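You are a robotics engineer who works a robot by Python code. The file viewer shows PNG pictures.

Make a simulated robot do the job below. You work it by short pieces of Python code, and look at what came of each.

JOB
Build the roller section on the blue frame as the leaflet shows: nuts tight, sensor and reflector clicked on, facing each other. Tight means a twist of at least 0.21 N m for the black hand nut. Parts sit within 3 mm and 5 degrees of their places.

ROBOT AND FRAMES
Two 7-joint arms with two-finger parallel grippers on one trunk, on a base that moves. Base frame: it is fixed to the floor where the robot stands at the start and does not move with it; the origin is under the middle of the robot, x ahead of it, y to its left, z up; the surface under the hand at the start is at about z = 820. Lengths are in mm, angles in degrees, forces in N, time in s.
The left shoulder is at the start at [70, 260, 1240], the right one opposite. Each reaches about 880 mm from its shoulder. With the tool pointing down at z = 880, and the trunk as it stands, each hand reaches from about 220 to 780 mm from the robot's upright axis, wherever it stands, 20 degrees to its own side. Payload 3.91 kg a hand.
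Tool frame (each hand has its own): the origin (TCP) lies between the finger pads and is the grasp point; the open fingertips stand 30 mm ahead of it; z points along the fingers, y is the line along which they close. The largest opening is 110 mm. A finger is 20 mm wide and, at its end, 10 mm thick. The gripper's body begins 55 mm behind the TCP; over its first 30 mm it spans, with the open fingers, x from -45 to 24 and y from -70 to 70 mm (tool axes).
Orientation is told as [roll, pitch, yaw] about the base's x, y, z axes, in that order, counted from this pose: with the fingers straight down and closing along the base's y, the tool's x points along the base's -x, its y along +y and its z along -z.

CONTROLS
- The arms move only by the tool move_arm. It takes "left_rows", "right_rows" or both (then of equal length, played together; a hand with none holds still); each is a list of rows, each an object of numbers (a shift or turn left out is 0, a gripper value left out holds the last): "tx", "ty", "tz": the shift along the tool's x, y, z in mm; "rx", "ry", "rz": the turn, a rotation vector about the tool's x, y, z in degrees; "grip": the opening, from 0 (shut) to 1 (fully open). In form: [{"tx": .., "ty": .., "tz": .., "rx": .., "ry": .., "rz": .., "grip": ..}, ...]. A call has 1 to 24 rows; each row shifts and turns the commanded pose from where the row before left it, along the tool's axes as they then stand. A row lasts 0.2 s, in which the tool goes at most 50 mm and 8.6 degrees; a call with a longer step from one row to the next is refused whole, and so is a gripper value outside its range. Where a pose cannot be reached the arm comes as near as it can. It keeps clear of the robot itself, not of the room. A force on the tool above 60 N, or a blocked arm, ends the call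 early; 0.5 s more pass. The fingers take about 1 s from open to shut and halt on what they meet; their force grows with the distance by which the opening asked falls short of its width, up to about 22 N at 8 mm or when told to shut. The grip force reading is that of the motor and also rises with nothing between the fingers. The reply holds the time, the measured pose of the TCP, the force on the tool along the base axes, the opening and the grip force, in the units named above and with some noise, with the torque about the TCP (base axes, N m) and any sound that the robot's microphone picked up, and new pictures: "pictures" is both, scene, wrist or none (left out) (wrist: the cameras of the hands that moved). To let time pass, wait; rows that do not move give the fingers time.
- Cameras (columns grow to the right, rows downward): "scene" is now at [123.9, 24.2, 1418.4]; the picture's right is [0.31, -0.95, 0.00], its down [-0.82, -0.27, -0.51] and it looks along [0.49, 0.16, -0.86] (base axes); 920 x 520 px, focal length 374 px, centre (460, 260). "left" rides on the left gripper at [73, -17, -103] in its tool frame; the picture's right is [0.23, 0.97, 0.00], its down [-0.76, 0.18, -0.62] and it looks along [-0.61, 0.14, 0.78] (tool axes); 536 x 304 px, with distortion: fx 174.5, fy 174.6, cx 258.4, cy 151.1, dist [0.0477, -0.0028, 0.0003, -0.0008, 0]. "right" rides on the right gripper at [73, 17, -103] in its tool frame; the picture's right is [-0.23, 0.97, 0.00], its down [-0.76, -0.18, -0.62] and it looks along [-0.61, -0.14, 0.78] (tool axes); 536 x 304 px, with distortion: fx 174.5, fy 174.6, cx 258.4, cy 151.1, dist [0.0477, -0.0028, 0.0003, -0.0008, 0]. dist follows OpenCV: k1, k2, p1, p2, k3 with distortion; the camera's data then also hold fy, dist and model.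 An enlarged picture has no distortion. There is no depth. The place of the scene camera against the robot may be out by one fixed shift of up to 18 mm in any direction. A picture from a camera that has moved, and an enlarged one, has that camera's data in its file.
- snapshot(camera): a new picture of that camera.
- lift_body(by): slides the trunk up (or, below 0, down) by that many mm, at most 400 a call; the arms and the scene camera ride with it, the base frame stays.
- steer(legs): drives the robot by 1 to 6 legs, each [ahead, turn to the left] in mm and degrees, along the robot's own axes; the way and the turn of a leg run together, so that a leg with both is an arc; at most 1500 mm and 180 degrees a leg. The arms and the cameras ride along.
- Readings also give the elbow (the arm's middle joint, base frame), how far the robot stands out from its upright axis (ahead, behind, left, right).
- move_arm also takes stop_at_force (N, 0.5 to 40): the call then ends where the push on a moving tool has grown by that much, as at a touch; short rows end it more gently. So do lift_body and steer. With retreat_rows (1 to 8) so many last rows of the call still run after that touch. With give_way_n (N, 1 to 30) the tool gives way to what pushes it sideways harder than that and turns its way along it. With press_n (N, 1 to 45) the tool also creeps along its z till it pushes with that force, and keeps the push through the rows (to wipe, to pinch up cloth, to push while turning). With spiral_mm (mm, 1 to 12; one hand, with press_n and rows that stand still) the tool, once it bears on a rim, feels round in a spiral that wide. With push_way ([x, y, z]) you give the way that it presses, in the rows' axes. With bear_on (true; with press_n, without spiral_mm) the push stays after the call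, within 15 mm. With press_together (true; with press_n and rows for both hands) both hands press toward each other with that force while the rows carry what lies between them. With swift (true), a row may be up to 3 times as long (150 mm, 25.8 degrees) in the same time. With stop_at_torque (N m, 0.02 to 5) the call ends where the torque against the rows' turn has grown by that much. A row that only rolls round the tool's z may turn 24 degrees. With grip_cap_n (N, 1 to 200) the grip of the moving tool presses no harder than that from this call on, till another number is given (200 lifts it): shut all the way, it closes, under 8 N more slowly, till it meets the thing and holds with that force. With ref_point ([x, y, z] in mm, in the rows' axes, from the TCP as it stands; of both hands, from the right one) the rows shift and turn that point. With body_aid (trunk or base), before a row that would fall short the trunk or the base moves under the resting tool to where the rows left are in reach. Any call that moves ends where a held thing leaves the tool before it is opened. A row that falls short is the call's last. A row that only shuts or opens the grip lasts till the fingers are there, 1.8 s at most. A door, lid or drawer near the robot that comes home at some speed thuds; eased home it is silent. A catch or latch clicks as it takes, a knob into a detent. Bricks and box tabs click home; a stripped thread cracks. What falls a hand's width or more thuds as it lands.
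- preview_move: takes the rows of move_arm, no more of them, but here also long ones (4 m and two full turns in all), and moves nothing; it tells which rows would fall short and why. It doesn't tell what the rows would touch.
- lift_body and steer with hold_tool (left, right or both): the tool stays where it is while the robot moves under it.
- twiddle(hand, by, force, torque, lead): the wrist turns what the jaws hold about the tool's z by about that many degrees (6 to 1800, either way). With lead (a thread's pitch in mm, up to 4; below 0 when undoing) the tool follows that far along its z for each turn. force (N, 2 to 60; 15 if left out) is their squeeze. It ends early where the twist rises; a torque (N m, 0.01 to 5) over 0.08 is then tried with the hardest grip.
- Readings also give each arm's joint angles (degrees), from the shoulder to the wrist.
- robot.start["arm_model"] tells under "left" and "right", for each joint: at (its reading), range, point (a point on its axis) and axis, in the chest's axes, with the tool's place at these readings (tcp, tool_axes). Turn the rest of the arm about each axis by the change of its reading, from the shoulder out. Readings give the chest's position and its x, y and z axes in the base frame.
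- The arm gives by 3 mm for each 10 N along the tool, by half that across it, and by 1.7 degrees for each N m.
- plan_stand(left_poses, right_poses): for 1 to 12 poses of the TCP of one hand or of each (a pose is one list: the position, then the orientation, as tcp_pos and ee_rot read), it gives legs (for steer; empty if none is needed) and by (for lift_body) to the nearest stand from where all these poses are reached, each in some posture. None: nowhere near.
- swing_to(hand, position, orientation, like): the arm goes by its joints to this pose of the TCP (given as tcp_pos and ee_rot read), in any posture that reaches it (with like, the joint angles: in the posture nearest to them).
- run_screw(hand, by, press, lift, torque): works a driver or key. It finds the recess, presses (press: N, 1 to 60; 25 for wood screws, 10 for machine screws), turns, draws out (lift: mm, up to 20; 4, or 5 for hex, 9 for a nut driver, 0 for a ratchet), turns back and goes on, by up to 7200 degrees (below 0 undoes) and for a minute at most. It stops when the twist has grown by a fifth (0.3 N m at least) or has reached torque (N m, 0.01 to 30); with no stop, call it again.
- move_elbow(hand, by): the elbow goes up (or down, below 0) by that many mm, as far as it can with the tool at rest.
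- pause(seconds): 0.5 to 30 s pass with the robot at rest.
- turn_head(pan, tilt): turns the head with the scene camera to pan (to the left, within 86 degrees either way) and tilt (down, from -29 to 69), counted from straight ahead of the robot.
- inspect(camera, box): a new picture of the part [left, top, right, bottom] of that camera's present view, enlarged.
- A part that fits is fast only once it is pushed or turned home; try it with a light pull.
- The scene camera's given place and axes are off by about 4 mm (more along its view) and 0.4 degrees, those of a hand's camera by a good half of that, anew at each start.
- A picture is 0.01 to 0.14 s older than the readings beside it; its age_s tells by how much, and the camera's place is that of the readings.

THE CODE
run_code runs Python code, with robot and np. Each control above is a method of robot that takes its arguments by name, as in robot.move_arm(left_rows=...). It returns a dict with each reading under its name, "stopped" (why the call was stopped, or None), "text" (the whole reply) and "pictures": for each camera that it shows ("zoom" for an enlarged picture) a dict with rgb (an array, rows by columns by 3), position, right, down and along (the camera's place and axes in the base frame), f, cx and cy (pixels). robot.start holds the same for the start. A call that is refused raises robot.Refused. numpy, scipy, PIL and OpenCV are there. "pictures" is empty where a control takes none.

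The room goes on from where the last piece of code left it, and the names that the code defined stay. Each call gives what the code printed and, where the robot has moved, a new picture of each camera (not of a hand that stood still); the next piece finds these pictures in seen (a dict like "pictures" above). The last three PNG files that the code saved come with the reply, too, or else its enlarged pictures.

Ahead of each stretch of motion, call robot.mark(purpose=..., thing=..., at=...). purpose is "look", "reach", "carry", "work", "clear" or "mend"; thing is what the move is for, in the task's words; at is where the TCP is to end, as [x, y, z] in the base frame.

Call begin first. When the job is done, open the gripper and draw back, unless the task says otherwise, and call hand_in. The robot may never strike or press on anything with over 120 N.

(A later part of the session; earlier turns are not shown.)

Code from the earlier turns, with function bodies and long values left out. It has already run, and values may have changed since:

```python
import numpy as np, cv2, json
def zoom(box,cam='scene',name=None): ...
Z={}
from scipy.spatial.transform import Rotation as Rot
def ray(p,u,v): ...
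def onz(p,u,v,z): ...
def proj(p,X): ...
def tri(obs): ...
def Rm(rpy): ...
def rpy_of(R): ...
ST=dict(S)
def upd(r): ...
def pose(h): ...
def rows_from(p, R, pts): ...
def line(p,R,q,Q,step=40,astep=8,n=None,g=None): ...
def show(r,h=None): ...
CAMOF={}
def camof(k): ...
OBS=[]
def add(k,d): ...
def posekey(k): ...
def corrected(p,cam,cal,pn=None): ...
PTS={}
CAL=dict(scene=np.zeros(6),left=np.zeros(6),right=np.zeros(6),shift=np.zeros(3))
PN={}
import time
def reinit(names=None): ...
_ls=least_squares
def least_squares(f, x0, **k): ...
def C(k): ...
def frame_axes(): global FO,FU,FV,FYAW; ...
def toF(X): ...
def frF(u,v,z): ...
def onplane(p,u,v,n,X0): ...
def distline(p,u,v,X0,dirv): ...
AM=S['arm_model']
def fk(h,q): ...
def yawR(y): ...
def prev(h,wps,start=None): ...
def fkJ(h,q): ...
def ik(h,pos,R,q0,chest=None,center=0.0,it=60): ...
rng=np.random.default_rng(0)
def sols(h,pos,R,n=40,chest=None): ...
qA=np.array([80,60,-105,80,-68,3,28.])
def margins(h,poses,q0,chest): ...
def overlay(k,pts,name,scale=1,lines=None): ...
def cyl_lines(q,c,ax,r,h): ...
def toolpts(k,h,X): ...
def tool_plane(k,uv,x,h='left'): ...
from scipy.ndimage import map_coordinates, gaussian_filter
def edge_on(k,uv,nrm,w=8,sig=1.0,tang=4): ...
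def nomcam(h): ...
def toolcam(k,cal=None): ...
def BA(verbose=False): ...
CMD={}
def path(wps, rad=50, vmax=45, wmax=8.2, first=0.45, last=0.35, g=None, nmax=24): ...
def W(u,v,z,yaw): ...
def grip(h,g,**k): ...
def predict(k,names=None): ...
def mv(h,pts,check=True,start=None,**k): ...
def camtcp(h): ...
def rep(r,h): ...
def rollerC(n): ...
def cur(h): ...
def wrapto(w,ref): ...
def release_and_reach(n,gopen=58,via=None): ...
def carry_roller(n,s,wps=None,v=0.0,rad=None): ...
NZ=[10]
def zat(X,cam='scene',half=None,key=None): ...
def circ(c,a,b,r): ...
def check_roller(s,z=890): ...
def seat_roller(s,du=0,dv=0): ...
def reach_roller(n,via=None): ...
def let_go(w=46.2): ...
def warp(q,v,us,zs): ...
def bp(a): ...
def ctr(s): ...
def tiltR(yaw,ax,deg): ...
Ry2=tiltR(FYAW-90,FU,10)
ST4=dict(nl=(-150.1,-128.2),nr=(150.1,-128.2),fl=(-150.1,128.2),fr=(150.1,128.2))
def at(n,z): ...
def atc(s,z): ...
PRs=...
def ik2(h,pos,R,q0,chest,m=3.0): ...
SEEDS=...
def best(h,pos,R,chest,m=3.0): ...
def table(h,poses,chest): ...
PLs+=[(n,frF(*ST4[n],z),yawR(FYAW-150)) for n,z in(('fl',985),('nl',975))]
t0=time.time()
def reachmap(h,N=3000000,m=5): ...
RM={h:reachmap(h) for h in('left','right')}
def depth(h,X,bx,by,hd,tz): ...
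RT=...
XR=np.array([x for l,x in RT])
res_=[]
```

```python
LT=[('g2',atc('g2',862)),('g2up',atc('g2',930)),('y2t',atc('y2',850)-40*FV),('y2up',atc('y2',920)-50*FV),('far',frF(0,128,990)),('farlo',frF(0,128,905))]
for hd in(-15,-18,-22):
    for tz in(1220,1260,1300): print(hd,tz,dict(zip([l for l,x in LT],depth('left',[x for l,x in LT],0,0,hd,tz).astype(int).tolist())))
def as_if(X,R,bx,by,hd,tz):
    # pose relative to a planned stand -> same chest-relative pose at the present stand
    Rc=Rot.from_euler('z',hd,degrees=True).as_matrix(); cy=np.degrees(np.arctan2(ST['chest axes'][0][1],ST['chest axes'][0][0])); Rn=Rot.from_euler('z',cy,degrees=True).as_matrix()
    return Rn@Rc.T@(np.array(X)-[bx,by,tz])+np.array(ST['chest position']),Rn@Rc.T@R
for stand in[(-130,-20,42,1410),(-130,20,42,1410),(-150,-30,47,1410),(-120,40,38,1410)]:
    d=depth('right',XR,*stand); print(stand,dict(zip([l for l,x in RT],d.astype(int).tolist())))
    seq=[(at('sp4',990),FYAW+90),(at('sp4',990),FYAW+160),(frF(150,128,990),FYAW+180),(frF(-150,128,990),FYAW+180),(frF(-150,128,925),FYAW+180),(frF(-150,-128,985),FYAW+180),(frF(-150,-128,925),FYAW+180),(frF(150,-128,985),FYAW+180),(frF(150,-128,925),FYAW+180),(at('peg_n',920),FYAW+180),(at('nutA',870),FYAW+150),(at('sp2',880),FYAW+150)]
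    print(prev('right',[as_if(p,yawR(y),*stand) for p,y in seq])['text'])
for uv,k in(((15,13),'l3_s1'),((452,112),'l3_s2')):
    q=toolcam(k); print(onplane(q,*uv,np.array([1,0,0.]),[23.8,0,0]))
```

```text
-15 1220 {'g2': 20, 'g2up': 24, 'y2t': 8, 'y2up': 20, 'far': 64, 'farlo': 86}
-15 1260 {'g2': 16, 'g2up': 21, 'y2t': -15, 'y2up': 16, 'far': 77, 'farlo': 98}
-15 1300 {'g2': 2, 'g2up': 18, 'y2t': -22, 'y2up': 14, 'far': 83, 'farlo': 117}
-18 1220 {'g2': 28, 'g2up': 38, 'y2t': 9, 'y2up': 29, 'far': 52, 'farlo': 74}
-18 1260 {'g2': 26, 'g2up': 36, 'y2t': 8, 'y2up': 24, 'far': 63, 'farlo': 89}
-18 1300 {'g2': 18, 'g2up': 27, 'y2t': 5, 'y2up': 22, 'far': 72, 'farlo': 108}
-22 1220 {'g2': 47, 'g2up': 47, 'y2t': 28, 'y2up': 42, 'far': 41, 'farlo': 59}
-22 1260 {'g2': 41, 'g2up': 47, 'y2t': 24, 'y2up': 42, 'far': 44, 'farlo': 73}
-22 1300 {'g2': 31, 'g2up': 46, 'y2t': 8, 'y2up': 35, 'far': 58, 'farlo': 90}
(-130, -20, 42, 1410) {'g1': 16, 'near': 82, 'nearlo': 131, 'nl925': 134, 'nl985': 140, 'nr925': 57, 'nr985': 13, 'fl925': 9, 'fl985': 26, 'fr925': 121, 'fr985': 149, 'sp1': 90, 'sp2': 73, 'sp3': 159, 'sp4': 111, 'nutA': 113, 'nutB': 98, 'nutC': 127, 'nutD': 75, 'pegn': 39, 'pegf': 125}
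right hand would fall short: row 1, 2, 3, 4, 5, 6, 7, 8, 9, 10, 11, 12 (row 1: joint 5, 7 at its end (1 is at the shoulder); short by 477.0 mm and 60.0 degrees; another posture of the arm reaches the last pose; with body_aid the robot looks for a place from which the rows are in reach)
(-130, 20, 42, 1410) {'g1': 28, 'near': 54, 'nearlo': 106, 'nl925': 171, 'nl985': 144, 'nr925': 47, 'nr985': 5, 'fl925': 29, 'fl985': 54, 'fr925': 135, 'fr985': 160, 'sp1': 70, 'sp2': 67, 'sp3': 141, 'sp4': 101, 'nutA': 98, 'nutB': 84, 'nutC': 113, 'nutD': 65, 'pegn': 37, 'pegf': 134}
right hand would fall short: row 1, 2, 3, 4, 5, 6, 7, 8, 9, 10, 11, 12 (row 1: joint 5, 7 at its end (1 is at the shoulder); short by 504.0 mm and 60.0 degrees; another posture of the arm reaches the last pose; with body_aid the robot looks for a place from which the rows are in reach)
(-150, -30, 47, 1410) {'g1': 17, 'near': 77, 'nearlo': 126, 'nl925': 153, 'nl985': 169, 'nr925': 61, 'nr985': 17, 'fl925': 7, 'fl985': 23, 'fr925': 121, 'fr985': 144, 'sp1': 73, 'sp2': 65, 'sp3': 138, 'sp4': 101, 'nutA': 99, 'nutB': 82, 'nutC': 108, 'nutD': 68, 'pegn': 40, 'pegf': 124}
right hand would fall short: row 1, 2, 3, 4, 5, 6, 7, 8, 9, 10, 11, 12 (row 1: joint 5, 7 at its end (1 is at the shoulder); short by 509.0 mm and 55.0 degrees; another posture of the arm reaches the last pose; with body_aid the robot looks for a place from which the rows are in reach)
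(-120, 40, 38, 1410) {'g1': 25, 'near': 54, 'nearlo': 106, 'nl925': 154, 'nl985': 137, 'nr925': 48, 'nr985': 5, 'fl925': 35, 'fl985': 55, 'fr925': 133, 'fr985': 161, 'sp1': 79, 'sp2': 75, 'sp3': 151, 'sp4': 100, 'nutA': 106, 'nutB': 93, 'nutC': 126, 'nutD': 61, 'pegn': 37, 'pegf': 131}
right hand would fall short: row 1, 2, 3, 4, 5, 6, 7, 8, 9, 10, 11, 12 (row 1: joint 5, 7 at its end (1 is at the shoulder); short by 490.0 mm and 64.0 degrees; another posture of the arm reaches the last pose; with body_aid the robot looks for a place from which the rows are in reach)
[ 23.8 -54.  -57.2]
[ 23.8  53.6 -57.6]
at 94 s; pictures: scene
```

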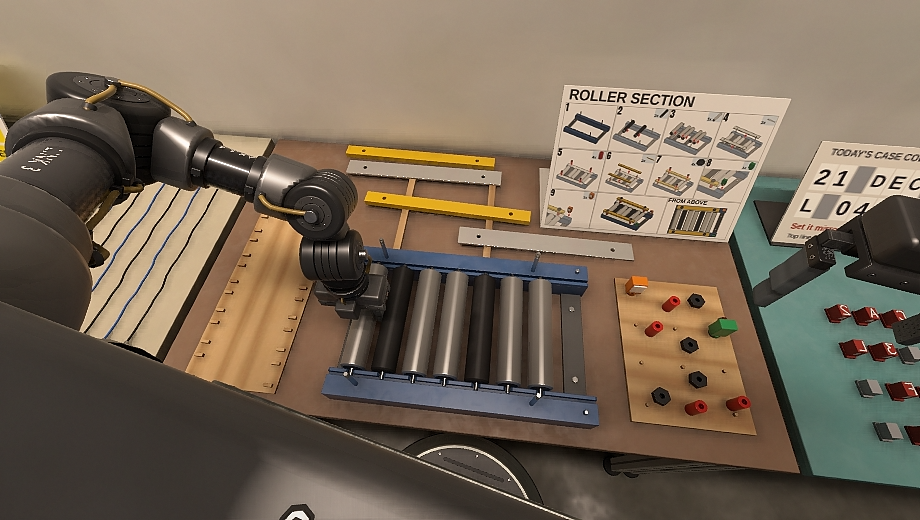

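```python
Mi=np.diag([1.,-1,1])
def mirror(p,R): return Mi@p,Mi@R@Mi
for stand in[(-130,10,42,1415),(-140,20,40,1415),(-150,0,45,1425)]:
    d=depth('right',XR,*stand); print(stand,{l:int(x) for (l,_),x in zip(RT,d) if x<50})
    seq=[(frF(0,0,990),FYAW+180),(atc('g1',950),FYAW+90),(atc('g1',856),FYAW+90),(frF(0,128,990),FYAW+90),(frF(0,-128,985),FYAW+90),(frF(0,-128,905),FYAW+90),(frF(150,128,990),FYAW+180),(frF(-150,128,990),FYAW+180),(frF(-150,128,925),FYAW+180),(frF(-150,-128,985),FYAW+180),(frF(-150,-128,925),FYAW+180),(frF(150,-128,985),FYAW+180),(frF(150,-128,925),FYAW+180),(at('peg_n',920),FYAW+180),(at('nutA',870),FYAW+150),(at('sp2',880),FYAW+150)]
    print(prev('left',[mirror(*as_if(p,yawR(y),*stand)) for p,y in seq])['text'])
stand=(0,0,-21,1255)
seq=[(frF(-150,200,990),yawR(FYAW-120)),(atc('g2',930),yawR(FYAW-90)),(atc('g2',862),yawR(FYAW-90)),(atc('g2',930),yawR(FYAW-90)),(frF(0,128,990),yawR(FYAW-90)),(frF(0,128,905),yawR(FYAW-90)),(frF(0,128,990),yawR(FYAW-90)),(atc('y2',920)-25*FV,Ry2),(atc('y2',852)-5*FV,Ry2)]
print(prev('left',[as_if(p,R,*stand) for p,R in seq])['text'])
```

```text
(-130, 10, 42, 1415) {'g1': 24, 'nr985': 12, 'fl925': 20, 'fl985': 45, 'pegn': 40}
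every row is in reach
(-140, 20, 40, 1415) {'g1': 12, 'nr985': 18, 'fl925': 14, 'fl985': 37, 'pegn': 48}
every row is in reach
(-150, 0, 45, 1425) {'g1': 6, 'nr985': 24, 'fl925': 19, 'fl985': 36}
every row is in reach
every row is in reach
at 94 s; pictures: scene
```

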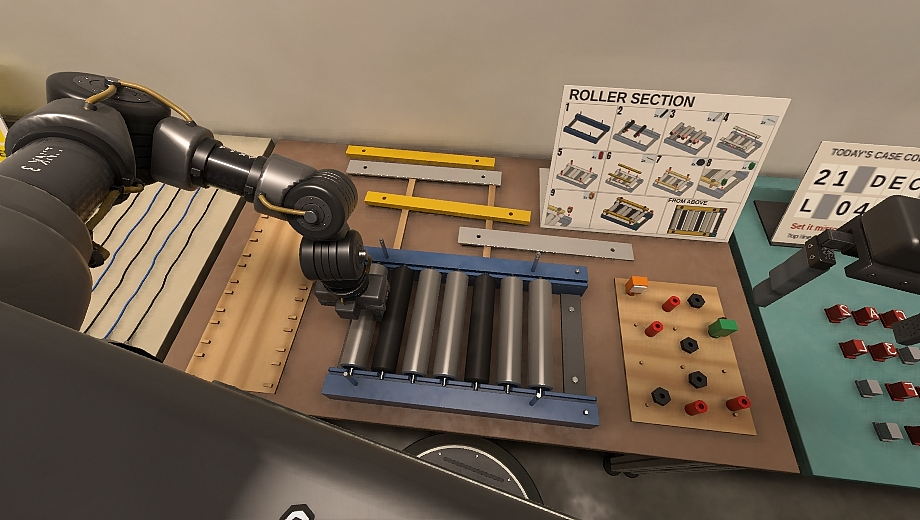

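```python
def rotz(d): return Rot.from_euler('z',d,degrees=True).as_matrix()
after=atc('g2',990)-95*FV
before=rotz(21)@after+[0,0,116]; print(after,before)
w0=wrapto(cur('left'),FYAW-180); f=toF(w0[:3])
pts=path([w0,W(f[0],f[1],990,-180),list(before)+[FYAW-90+21]],rad=[60],first=0.25,last=0.4)
pts=[(p,R,58/110 if i>2 else None) for i,(p,R,_) in enumerate(pts)]
robot.mark(purpose='reach',thing='grey strip',at=after.tolist())
r=mv('left',pts); rep(r,'left')
r=upd(robot.steer(legs=[[0,-21]])); print(r['stopped'],r['robot x, y, heading'],r['left_tcp_pos'])
if not r['stopped']:
    r=upd(robot.lift_body(by=-116)); CMD['left']=None; CMD['right']=None; rep(r,'left'); print(r['robot x, y, heading'],r['chest position'],r['chest axes'])
```

```text
[648.9 303.9 990. ] [ 496.9  516.2 1106. ]
left F-pos [-360.4  203.4 1103.9] rot [  0.1   0.  -56.6] F [0.1, -0.4, -0.8] M [0.05, 0.0, -0.02] w 58.0 gf 0.1 q [111.0, 60.0, -124.0, 90.0, -75.0, 10.0, 62.0] t 97.8 stop None
    cmd [-359.6  204.7 1106. ] camTCP [-360.3  204.2 1105.4] [0.06, -0.04, -56.53]
None [-4.3, 1.0, -20.7] [647.3, 306.4, 1103.9]
left F-pos [-123.2  308.4  988.3] rot [  0.1  -0.2 -77.5] F [-0.3, -0.1, -0.1] M [0.02, 0.0, 0.02] w 58.0 gf 0.2 q [112.0, 60.0, -124.0, 90.0, -75.0, 10.0, 62.0] t 102.0 stop None
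    cmd None camTCP [-124.1  308.4  990. ] [0.17, -0.17, -77.39]
[-4.3, 1.0, -20.7] [-1.5, 0.4, 1248.4] [[0.935, -0.3547, 0.0002], [0.3547, 0.935, 0.0], [-0.0001, 0.0001, 1.0]]
at 102 s; pictures: scene, right, left
```

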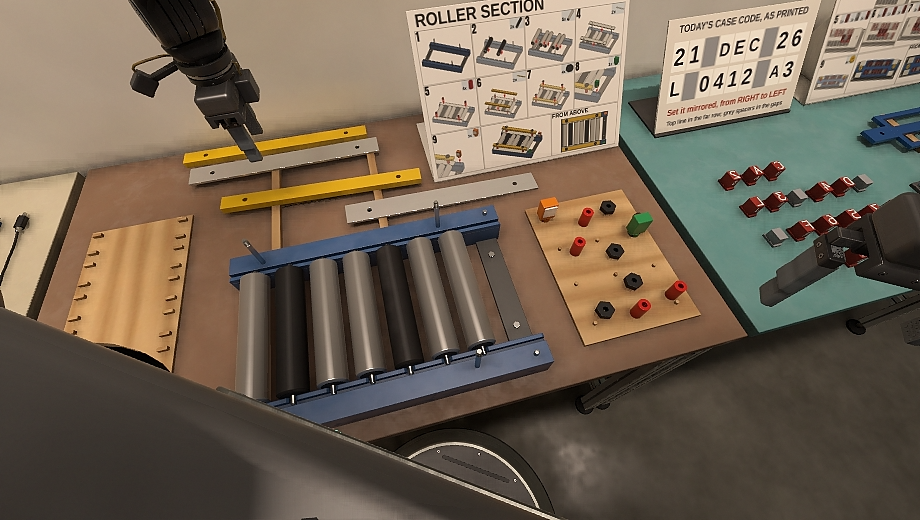

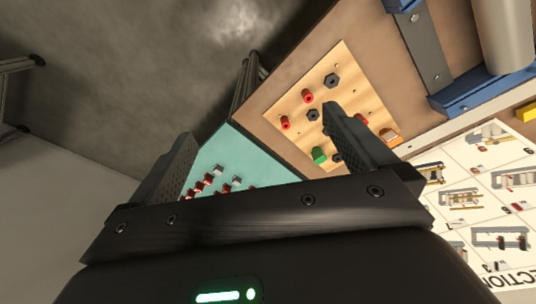

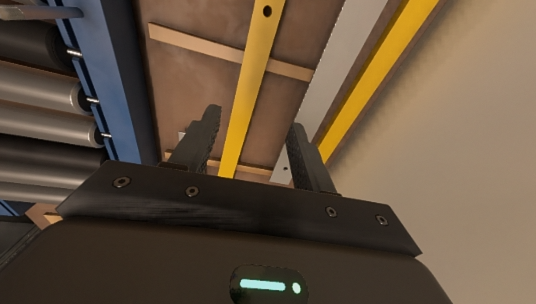

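```python
def heading(): return float(np.degrees(np.arctan2(ST['chest axes'][0][1],ST['chest axes'][0][0])))
_zoom=zoom
def zoom(box,cam='scene',name=None):
    p=_zoom(box,cam,name); p['hd']=heading(); return p
def corrected(p,cam,cal,pn=None):
    A=np.stack([p['right'],p['down'],p['along']],1).astype(float)
    U,_,Vt=np.linalg.svd(A);A=U@Vt
    c=cal[cam]
    pos=np.array(p['position'],float)+A@c[:3]
    A2=A@Rot.from_rotvec(np.radians(c[3:6])).as_matrix()
    if cam=='scene': pos=pos+rotz(p.get('hd',0))@cal['shift']
    if pn is not None:
        dR=Rot.from_rotvec(np.radians(pn[3:6])).as_matrix()
        pos=pos+pn[:3]; A2=dR@A2
    q=dict(p); q.update(position=pos,right=A2[:,0],down=A2[:,1],along=A2[:,2]); return q
def zat(X,cam='scene',half=None,key=None):
    s=robot.snapshot(camera=cam)['pictures'][cam]; s['hd']=heading(); u,v=proj(corrected(s,cam,CAL),X)[0]
    H,Wd=s['rgb'].shape[:2]; hw=half or Wd/12; hh=hw*H/Wd
    u=min(max(u,hw),Wd-hw); v=min(max(v,hh),H-hh)
    NZ[0]+=1; key=key or '%s%d'%(cam[0],NZ[0]); CAMOF[key]=cam
    Z[key]=zoom([int(round(u-hw)),int(round(v-hh)),int(round(u+hw)),int(round(v+hh))],cam); return key
ka=zat(frF(-170,250,860),half=110); predict(ka)
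kb=zat(frF(190,170,870),half=110); predict(kb)
kc=zat(frF(200,-110,870),half=80); predict(kc)
```

```text
s18 c_fil 350.1 518.6
s18 c_fol 353.8 450.4
s18 g2l 281.1 92.7
s18 r6 205.7 398.7
s18 r7 221.7 280.4
s18 st_fl 410.0 372.1
s18 y1l 415.8 204.6
s18 y2l 253.7 19.9
s18 y2_a 158.5 54.7
s18 g1_b 829.8 229.7
s18 g1_a 840.3 301.1
s18 y1_b 319.8 195.3
s18 y1_a 312.4 244.0
s18 g2_b 190.6 78.3
s18 g2_a 181.6 142.1
s18 y2_b 167.1 14.3
s19 bd_fl 755.5 283.4
s19 bolt_fr 615.3 467.1
s19 c_fir 643.8 319.5
s19 c_for 622.8 262.6
s19 g1l 108.8 284.3
s19 g1r 712.2 174.5
s19 g2r 57.9 23.9
s19 peg_f 586.5 289.2
s19 pg6 899.8 442.1
s19 st_fr 383.4 250.4
s19 y1r 228.5 145.5
s19 y1_c 314.2 110.6
s19 g1_d 811.3 191.4
s19 g1_b 6.1 267.1
s19 g2_d 149.6 37.5
s19 g1_a 16.6 338.5
s19 y1_d 323.7 154.2
s19 g1_c 782.2 128.7
s20 b_nor 695.9 402.8
s20 bolt_nr 519.8 142.3
s20 c_nir 687.2 231.6
s20 c_nor 734.1 351.2
s20 peg_n 634.5 301.1
s20 st_nr 302.5 295.2
at 102 s; pictures: 233_zoom.png, 235_zoom.png, 237_zoom.png
```

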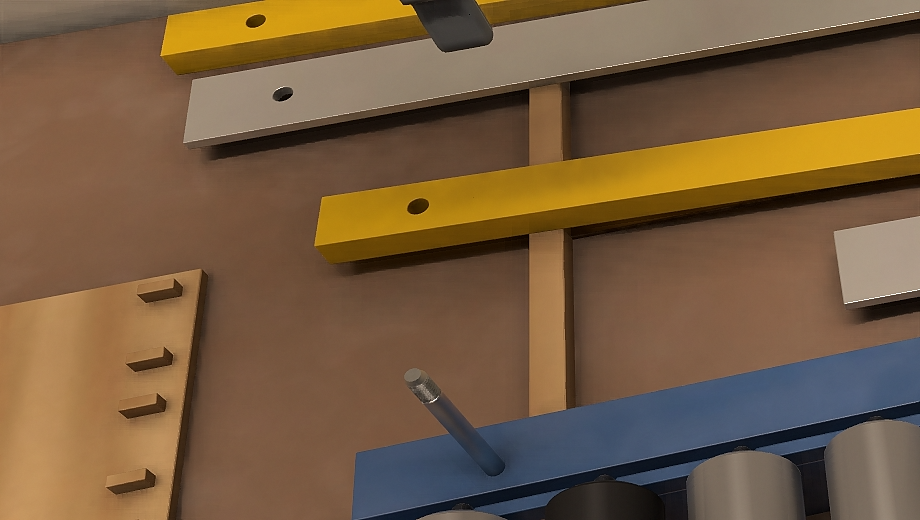

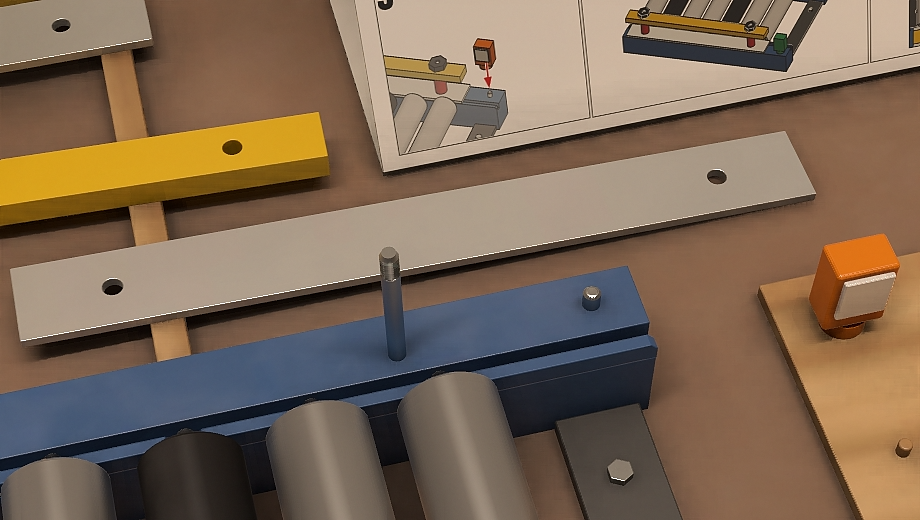

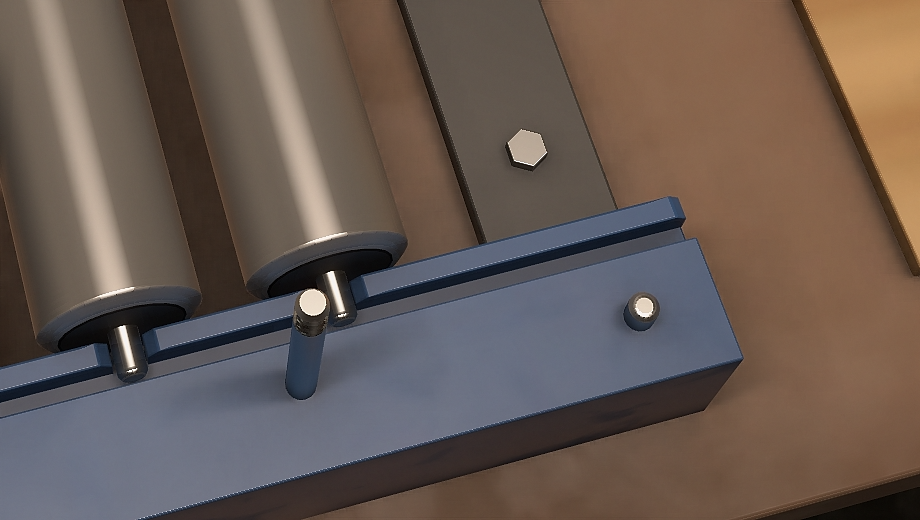

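```python
kd=zat(PTS['y1l'],'left',half=50); predict(kd)
ke=zat(PTS['g2r'],'left',half=50); predict(ke)
kf=zat(PTS['st_fl'],'left',half=50); predict(kf)
```

```text
l21 y1l 269.7 61.4
l22 g2r 271.3 151.9
l22 y2r 430.4 135.2
l22 y2_c 414.4 219.7
l22 g2_d 181.5 221.2
l22 y2_d 344.2 208.9
l22 g2_c 286.3 237.5
l23 st_fl 16.1 87.7
at 102 s; pictures: 239_zoom.png, 241_zoom.png, 243_zoom.png
```

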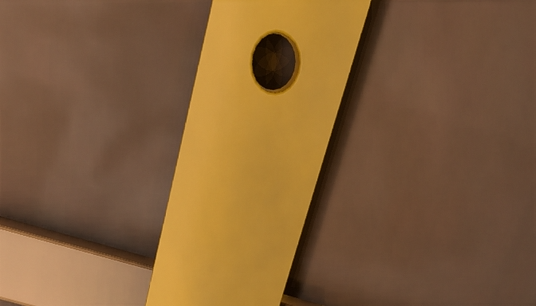

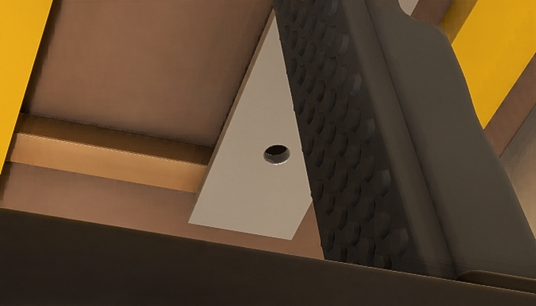

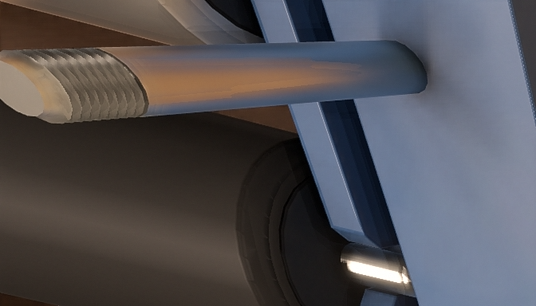

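```python
add(ka,dict(c_fol=(356,453),g2l=(283,94),st_fl=(413,375.5),y1l=(418,206),y2l=(256,21),y2_a=(161,56),g1_b=(834,231),g1_a=(844,304),y1_b=(322,197),y1_a=(314,246),g2_b=(192,80),g2_a=(183,143)))
add(kb,dict(bd_fl=(760,286),bolt_fr=(621,471),c_fir=(649,323),c_for=(628,266),g1l=(112.5,287),g1r=(717,176.5),g2r=(61,25.5),peg_f=(592,292.5),st_fr=(388.5,254),y1r=(232,147.5),y1_c=(318,112),g1_d=(815,194),g1_b=(10,269),g1_c=(785,131)))
add(kc,dict(b_nor=(704,410),bolt_nr=(528,149),c_nir=(696,239),c_nor=(743,358),peg_n=(644,308),st_nr=(313,303)))
add(kd,dict(y1l=(275,62))); add(ke,dict(g2r=(277,155),g2_d=(188,222),g2_c=(291,240))); add(kf,dict(st_fl=(20,88)))
OBS[:]=[o for o in OBS if not(o[0]=='r_d' and o[1] in('g1_c','g1_d'))]
import copy
save=(copy.deepcopy(CAL),copy.deepcopy(PN),copy.deepcopy(PTS))
BA(); print({k[1:]:np.round(v,2).tolist() for k,v in PN.items() if k in(posekey(ka),posekey(kd))})
for k in(ka,kb,kc): Z[k]['hd0']=Z[k]['hd']; Z[k]['hd']=0
BA(); print({k[1:]:np.round(v,2).tolist() for k,v in PN.items() if k in(posekey(ka),posekey(kd))})
```

```text
cost 58.2 n 212 rr 21.91
{'scene': [-0.01, 0.06, 3.25, 0.1, -0.1, -0.18], 'left': [2.75, -0.66, -0.18, 0.05, 0.07, -0.28], 'right': [2.34, -3.46, -1.05, 0.15, 0.05, 0.15], 'shift': [5.84, 1.89, -12.67]}
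FO [372.1 122.1   0. ] 12.120138168897014 sd [0.5 0.5 1.1] ztop 870.5693446443923 820.8692221395994
{(np.float64(615.0), np.float64(375.6), np.float64(1092.7)): [-0.53, -0.25, -0.64, 0.01, 0.06, -0.05], (np.float64(124.0), np.float64(-21.2), np.float64(1426.8)): [0.97, 0.96, -0.18, 0.01, -0.03, 0.02]}
cost 50.6 n 212 rr 21.89
{'scene': [-3.13, -0.5, 4.28, 0.1, -0.2, -0.21], 'left': [2.69, -0.66, 0.37, 0.05, 0.1, -0.31], 'right': [2.28, -3.47, -0.49, 0.14, 0.08, 0.14], 'shift': [6.92, -3.22, -12.84]}
FO [372.7 121.6   0. ] 12.163828113837667 sd [0.5 0.5 1.1] ztop 870.4995072931572 820.8404369591648
{(np.float64(615.0), np.float64(375.6), np.float64(1092.7)): [-0.5, -0.37, -0.6, 0.01, 0.06, -0.04], (np.float64(124.0), np.float64(-21.2), np.float64(1426.8)): [0.25, -0.02, -0.13, -0.02, -0.0, 0.01]}
at 102 s; pictures: none, as the robot has not moved
```

```python
def zoom(box,cam='scene',name=None):
    p=_zoom(box,cam,name); p['hd']=0; return p
def zat(X,cam='scene',half=None,key=None):
    s=robot.snapshot(camera=cam)['pictures'][cam]; u,v=proj(corrected(s,cam,CAL),X)[0]
    H,Wd=s['rgb'].shape[:2]; hw=half or Wd/12; hh=hw*H/Wd
    u=min(max(u,hw),Wd-hw); v=min(max(v,hh),H-hh)
    NZ[0]+=1; key=key or '%s%d'%(cam[0],NZ[0]); CAMOF[key]=cam
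    Z[key]=zoom([int(round(u-hw)),int(round(v-hh)),int(round(u+hw)),int(round(v+hh))],cam); return key
def height_at(k,uv,X):
    o,d=ray(C(k),*uv); t=((np.array(X)-o)[:2]@d[:2])/(d[:2]@d[:2]); return (o+d*t)[2]
print('g2 top/bottom',PTS['g2_a'][2],height_at('s_g2l',(137,274),PTS['g2_a']),height_at('s_g2r',(469,240),PTS['g2_d']))
print('y1 top/bottom',PTS['y1_a'][2],height_at('s_g2l',(279,490),PTS['y1_a']),'y2',PTS['y2_a'][2],height_at('s_g2l',(149,162),PTS['y2_a']))
print('batten',toF(onz(C(ka),529,88,831.5)),toF(onz(C(ka),561,84,831.5)))
for s in('g1','g2','y1','y2'): print(s,toF(ctr(s)),toF(PTS[s+'l']),toF(PTS[s+'r']))
CMD['left']=(frF(-123.5,308.1,989.3),yawR(-77.6))
g=toF(ctr('g2')); zt=g[2]-6-0.8+30
pts=path([cur('left'),W(g[0]+27.5,g[1],925,-90),W(g[0]+27.5,g[1],zt+10,-90)],rad=[35],vmax=32,first=0.45,last=0.3,g=55/110)
pts.append((frF(g[0]+27.5,g[1],zt+3),yawR(FYAW-90),None)); pts.append((frF(g[0]+27.5,g[1],zt),yawR(FYAW-90),None))
robot.mark(purpose='reach',thing='grey strip',at=pts[-1][0].tolist())
r=mv('left',pts,pictures='both'); rep(r,'left')
k=zat(frF(g[0]+27.5,g[1],850))
```

```text
g2 top/bottom 837.6790089340126 833.0981925790004 833.0285908502159
y1 top/bottom 846.6064241759976 832.5408159625632 y2 834.6994367533088 821.6821613298035
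batten [-153.4  384.3  831.5] [-137.7  383.1  831.5]
g1 [183.6 224.1 833. ] [ 33.7 222.3 838.9] [333.5 225.9 827.1]
g2 [-119.9  404.1  837.7] [-269.9  404.1  837.7] [ 30.2 404.2 837.7]
y1 [-47.5 294.8 846.6] [-197.3  302.4  846.6] [102.4 287.3 846.6]
y2 [-139.7  462.9  834.7] [-289.7  465.4  834.7] [ 10.4 460.4 834.7]
left F-pos [-93.5 405.6 859.2] rot [  0.   -0.1 -77.5] F [-0.2, 0.4, 0.0] M [-0.02, -0.02, 0.01] w 55.1 gf 0.0 q [87.0, 40.0, -126.0, 46.0, -59.0, 24.0, 46.0] t 104.3 stop None
    cmd [-92.4 404.1 860.9] camTCP [-90.9 404.8 861.1] [0.04, -0.12, -77.49]
at 104 s; pictures: scene, left, 248_zoom.png
```

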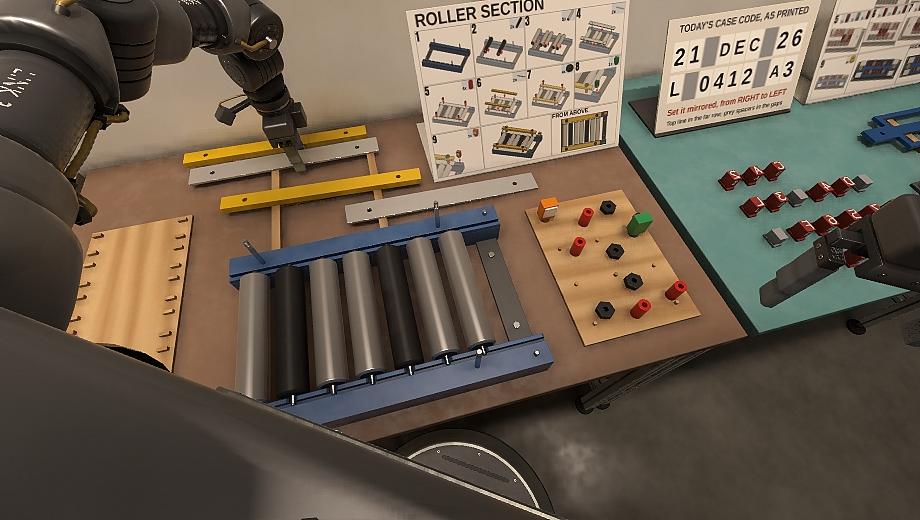

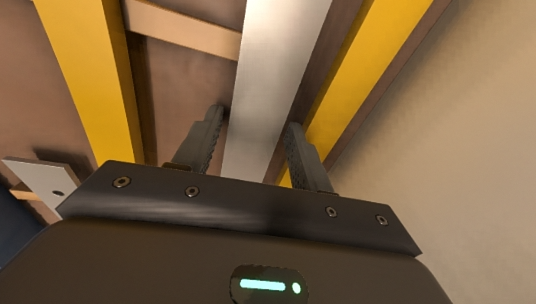

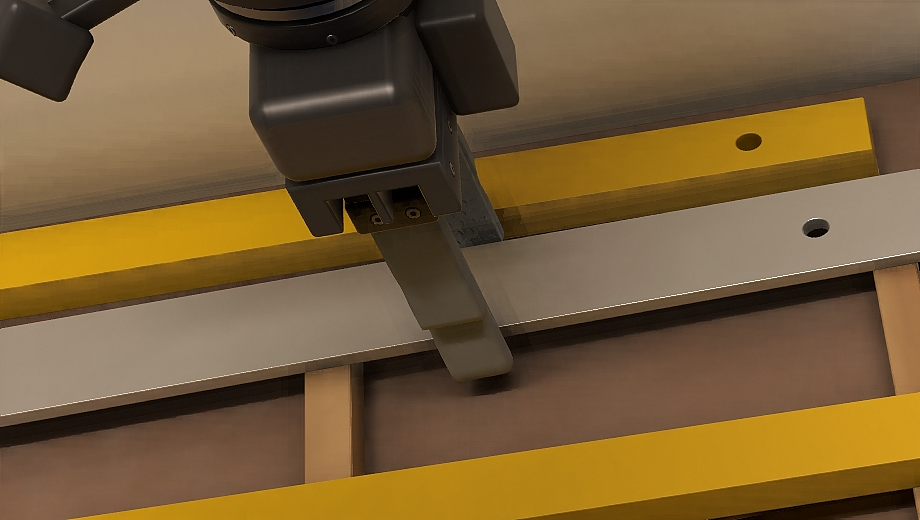

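```python
Z['l_wall1']=zoom([380,30,536,200],'left'); CAMOF['l_wall1']='left'
robot.mark(purpose='reach',thing='grey strip',at=CMD['left'][0].tolist())
r=grip('left',0); rep(r,'left')
zh=937.4+7+28   # strip bottom 7 mm over the stud tips
pts=path([cur('left'),W(g[0]+27.5,g[1]-4,930,-90),W(-20,230,zh+12,-90),W(27.5,128.2,zh+10,-90),W(27.5,128.2,zh,-90)],rad=[40,50,9],vmax=38,first=0.25,last=0.2)
robot.mark(purpose='carry',thing='grey strip',at=pts[-1][0].tolist())
r=mv('left',pts,pictures='both'); rep(r,'left')
k1=zat(frF(-150,128,945)); k2=zat(frF(150,128,945))
```

```text
left F-pos [-91.8 405.1 861. ] rot [  0.1  -0.1 -77.7] F [0.3, 0.2, -0.2] M [0.03, 0.02, 0.0] w 43.8 gf 22.2 q [87.0, 40.0, -126.0, 46.0, -60.0, 24.0, 46.0] t 105.4 stop None
    cmd [-92.4 404.1 860.9] camTCP [-92.5 403.6 861. ] [0.12, -0.17, -77.56]
left F-pos [ 28.3 128.1 972.5] rot [  0.1  -0.2 -77.7] F [-0.3, 0.4, -1.3] M [-0.07, 0.0, 0.02] w 43.8 gf 21.8 q [106.0, 44.0, -117.0, 126.0, -70.0, 0.0, 112.0] t 108.5 stop None
    cmd [ 27.5 128.2 972.4] camTCP [ 27.4 128.5 972.5] [0.1, -0.21, -77.63]
at 109 s; pictures: scene, left, 250_zoom.png, 257_zoom.png, 259_zoom.png
```

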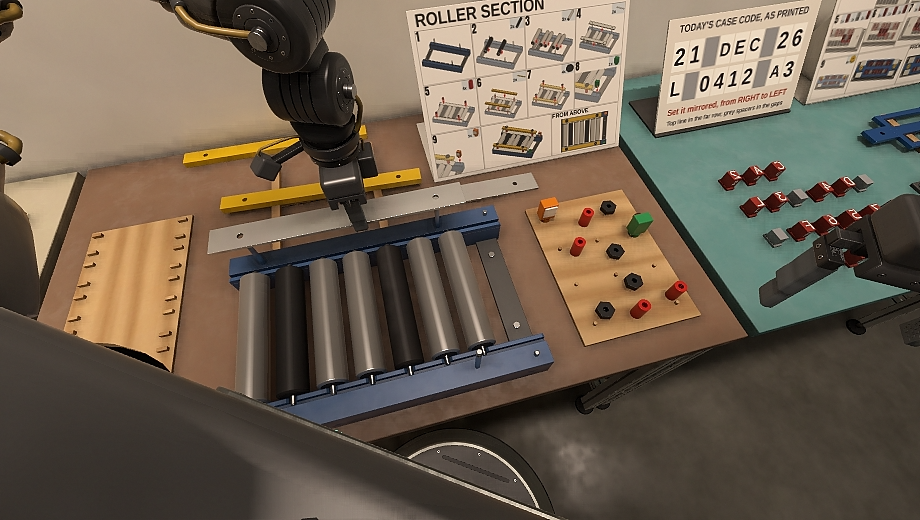

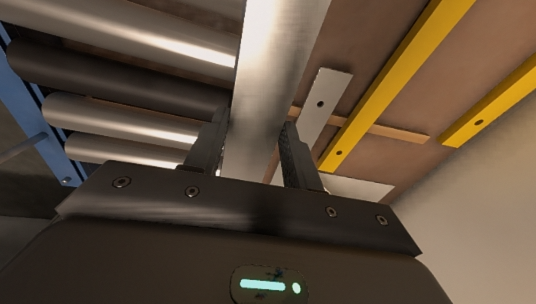

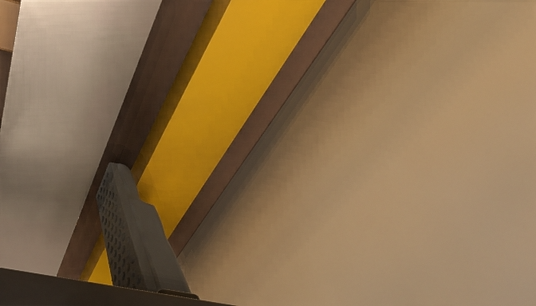

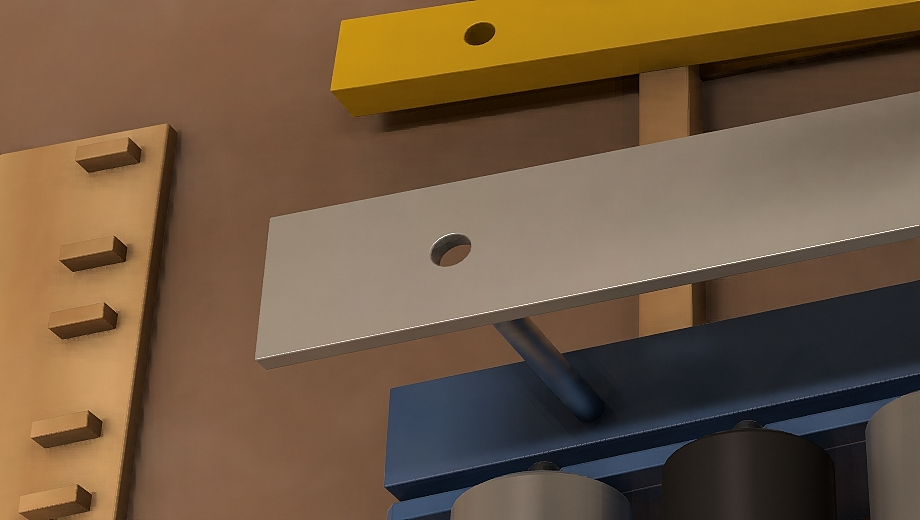

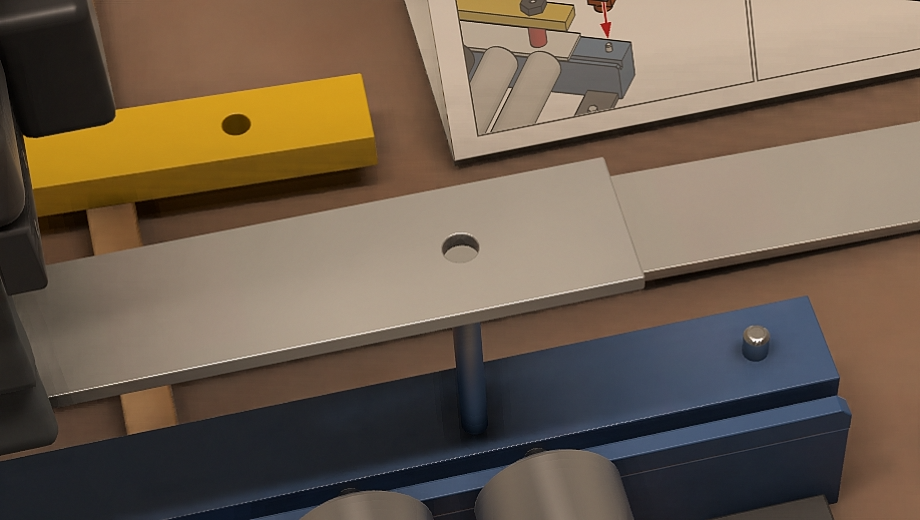

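```python
def reg(obs,st=(1.0,0.06)):
    # obs: list of (key,name,u,v), all from one robot pose; refines that pose's camera offset
    k0=obs[0][0]; cam=camof(k0)
    def f(x):
        out=[x[:3]/st[0],x[3:]/st[1]]
        for k,n,u,v in obs:
            X=PTS[n] if isinstance(n,str) else n
            out.append(proj(corrected(Z[k],cam,CAL,x),X)[0]-[u,v])
        return np.concatenate(out)
    s=_ls(f,np.zeros(6)); PN[posekey(k0)]=s.x; print('reg',np.round(s.x,2).tolist(),'max res',round(np.abs(s.fun[6:]).max(),1))
reg([(k1,'y1l',479.5,33.5),(k1,'c_fol',391,389),(k1,'c_fil',385,486),(k2,'y1r',236,124.5),(k2,'peg_f',756,334),(k2,'c_for',808,296),(k2,'c_fir',839,379)])
def holes(obs,ztop,v0):
    for k,u,v in obs:
        print('  z fixed',toF(onz(C(k),u,v,ztop)),' v fixed',toF(onplane(C(k),u,v,FV,frF(0,v0,0))))
holes([(k1,450.5,249.5),(k2,460.5,247.5)],949.2,128.3)
for n in('st_fl','st_fr'): print(n,toF(PTS[n]))
print('hole dia',np.linalg.norm(onz(C(k2),442,249,949)-onz(C(k2),479,246,949)))
k3=zat(frF(150,128,945),'right',half=45); predict(k3)
```

```text
reg [0.21, -0.1, -0.13, -0.03, -0.01, 0.02] max res 1.0
  z fixed [-149.6  128.5  949.2]  v fixed [-149.5  128.3  949.4]
  z fixed [150.5 128.5 949.2]  v fixed [150.5 128.3 949.5]
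st_fl [-150.   128.3  937.4]
st_fr [150.1 127.8 937.4]
hole dia 9.875274597035592
r27 c_fir 41.5 304.7
r27 peg_f 151.8 302.8
at 109 s; pictures: 262_zoom.png
```

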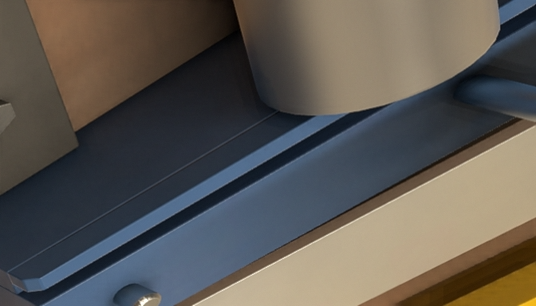

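```python
def descend(h,du,dv,zs,force=5,dyaw=0,**k):
    p,R=CMD[h]; f=toF(p); R=rotz(dyaw)@R
    pts=[(frF(f[0]+du,f[1]+dv,z),R,None) for z in zs]
    r=mv(h,pts,stop_at_force=force,**k); rep(r,h); return r
robot.mark(purpose='carry',thing='grey strip',at=frF(27.1,127.8,910.5).tolist())
r=descend('left',-0.4,-0.4,[969,966,963,960,955,945,935,925,917,913,910.5],pictures='both')
k1=zat(frF(-150,128,900)); k2=zat(frF(100,128,900))
```

```text
left F-pos [ 27.6 126.5 909.2] rot [  0.1  -0.2 -77.7] F [1.1, 0.0, -2.7] M [-0.04, -0.01, 0.02] w 43.8 gf 21.6 q [97.0, 43.0, -119.0, 122.0, -66.0, -8.0, 109.0] t 111.8 stop None
    cmd [ 27.1 127.8 910.5] camTCP [ 27.3 126.  910.3] [0.17, -0.23, -77.65]
at 112 s; pictures: scene, left, 267_zoom.png, 269_zoom.png
```

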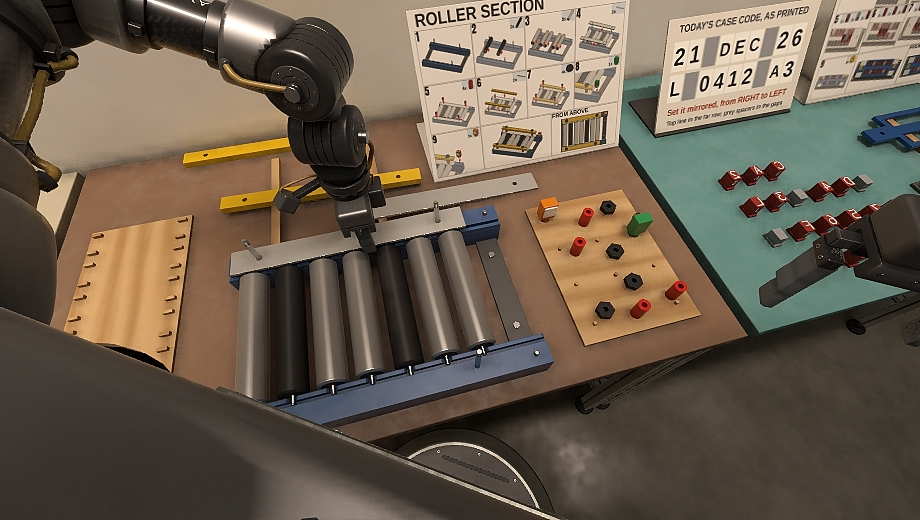

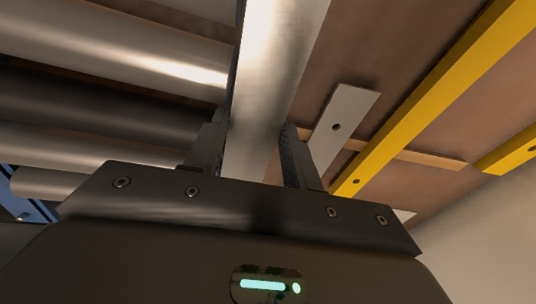

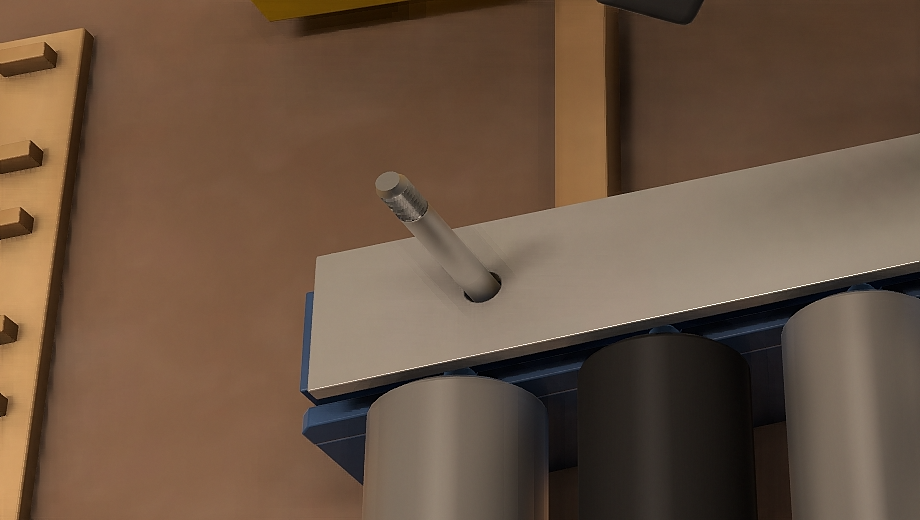

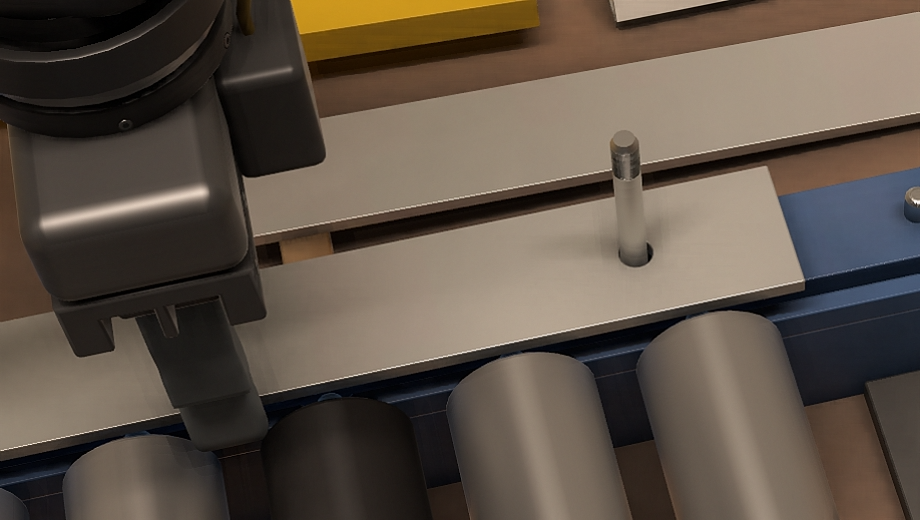

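```python
robot.mark(purpose='clear',thing='grey strip',at=frF(27,128,940).tolist())
r=grip('left',48/110); rep(r,'left')
y=toF(ctr('y2')); dy=np.degrees(np.arctan2(*(toF(PTS['y2r'])-toF(PTS['y2l']))[[1,0]])); print(dy)
Rt=tiltR(FYAW-90+dy,rotz(dy)@FU,12); e=rpy_of(Rt)
tip=frF(y[0],y[1]-0.8,827.8); G2=tip-30*Rt[:,2]; pre=G2-22*Rt[:,2]; pre2=G2-70*Rt[:,2]
w0=cur('left')
pts=path([w0,W(27.1,127.8,950,-90),list(pre2)+[e[2],e[0],e[1]],list(pre)+[e[2],e[0],e[1]]],rad=[28,40],vmax=42,first=0.3,last=0.3)
pts=[(p,R,40/110 if i>2 else None) for i,(p,R,_) in enumerate(pts)]
robot.mark(purpose='reach',thing='yellow rail',at=G2.tolist())
r=mv('left',pts,pictures='both'); rep(r,'left')
k1=zat(frF(-150,128,880)); k2=zat(frF(150,128,880)); k3=zat(G2+[0,0,40])
```

```text
left F-pos [ 27.8 126.6 909.1] rot [  0.1  -0.2 -77.7] F [0.1, 0.0, -1.1] M [0.01, -0.02, 0.0] w 47.3 gf 0.1 q [97.0, 43.0, -119.0, 121.0, -66.0, -8.0, 109.0] t 112.6 stop None
    cmd [ 27.1 127.8 910.5] camTCP [ 27.4 126.1 910.2] [0.15, -0.23, -77.62]
-0.9709670330313733
left F-pos [-140.1  451.4  877.9] rot [ 12.1  -0.1 -78.8] F [0.1, 0.2, 0.1] M [0.04, -0.01, -0.02] w 39.6 gf 0.1 q [89.0, 47.0, -125.0, 49.0, -51.0, 14.0, 43.0] t 115.6 stop None
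    cmd [-139.8  451.3  878.7] camTCP [-141.2  451.6  878.1] [12.15, -0.11, -78.71]
at 116 s; pictures: scene, left, 277_zoom.png, 279_zoom.png, 281_zoom.png
```

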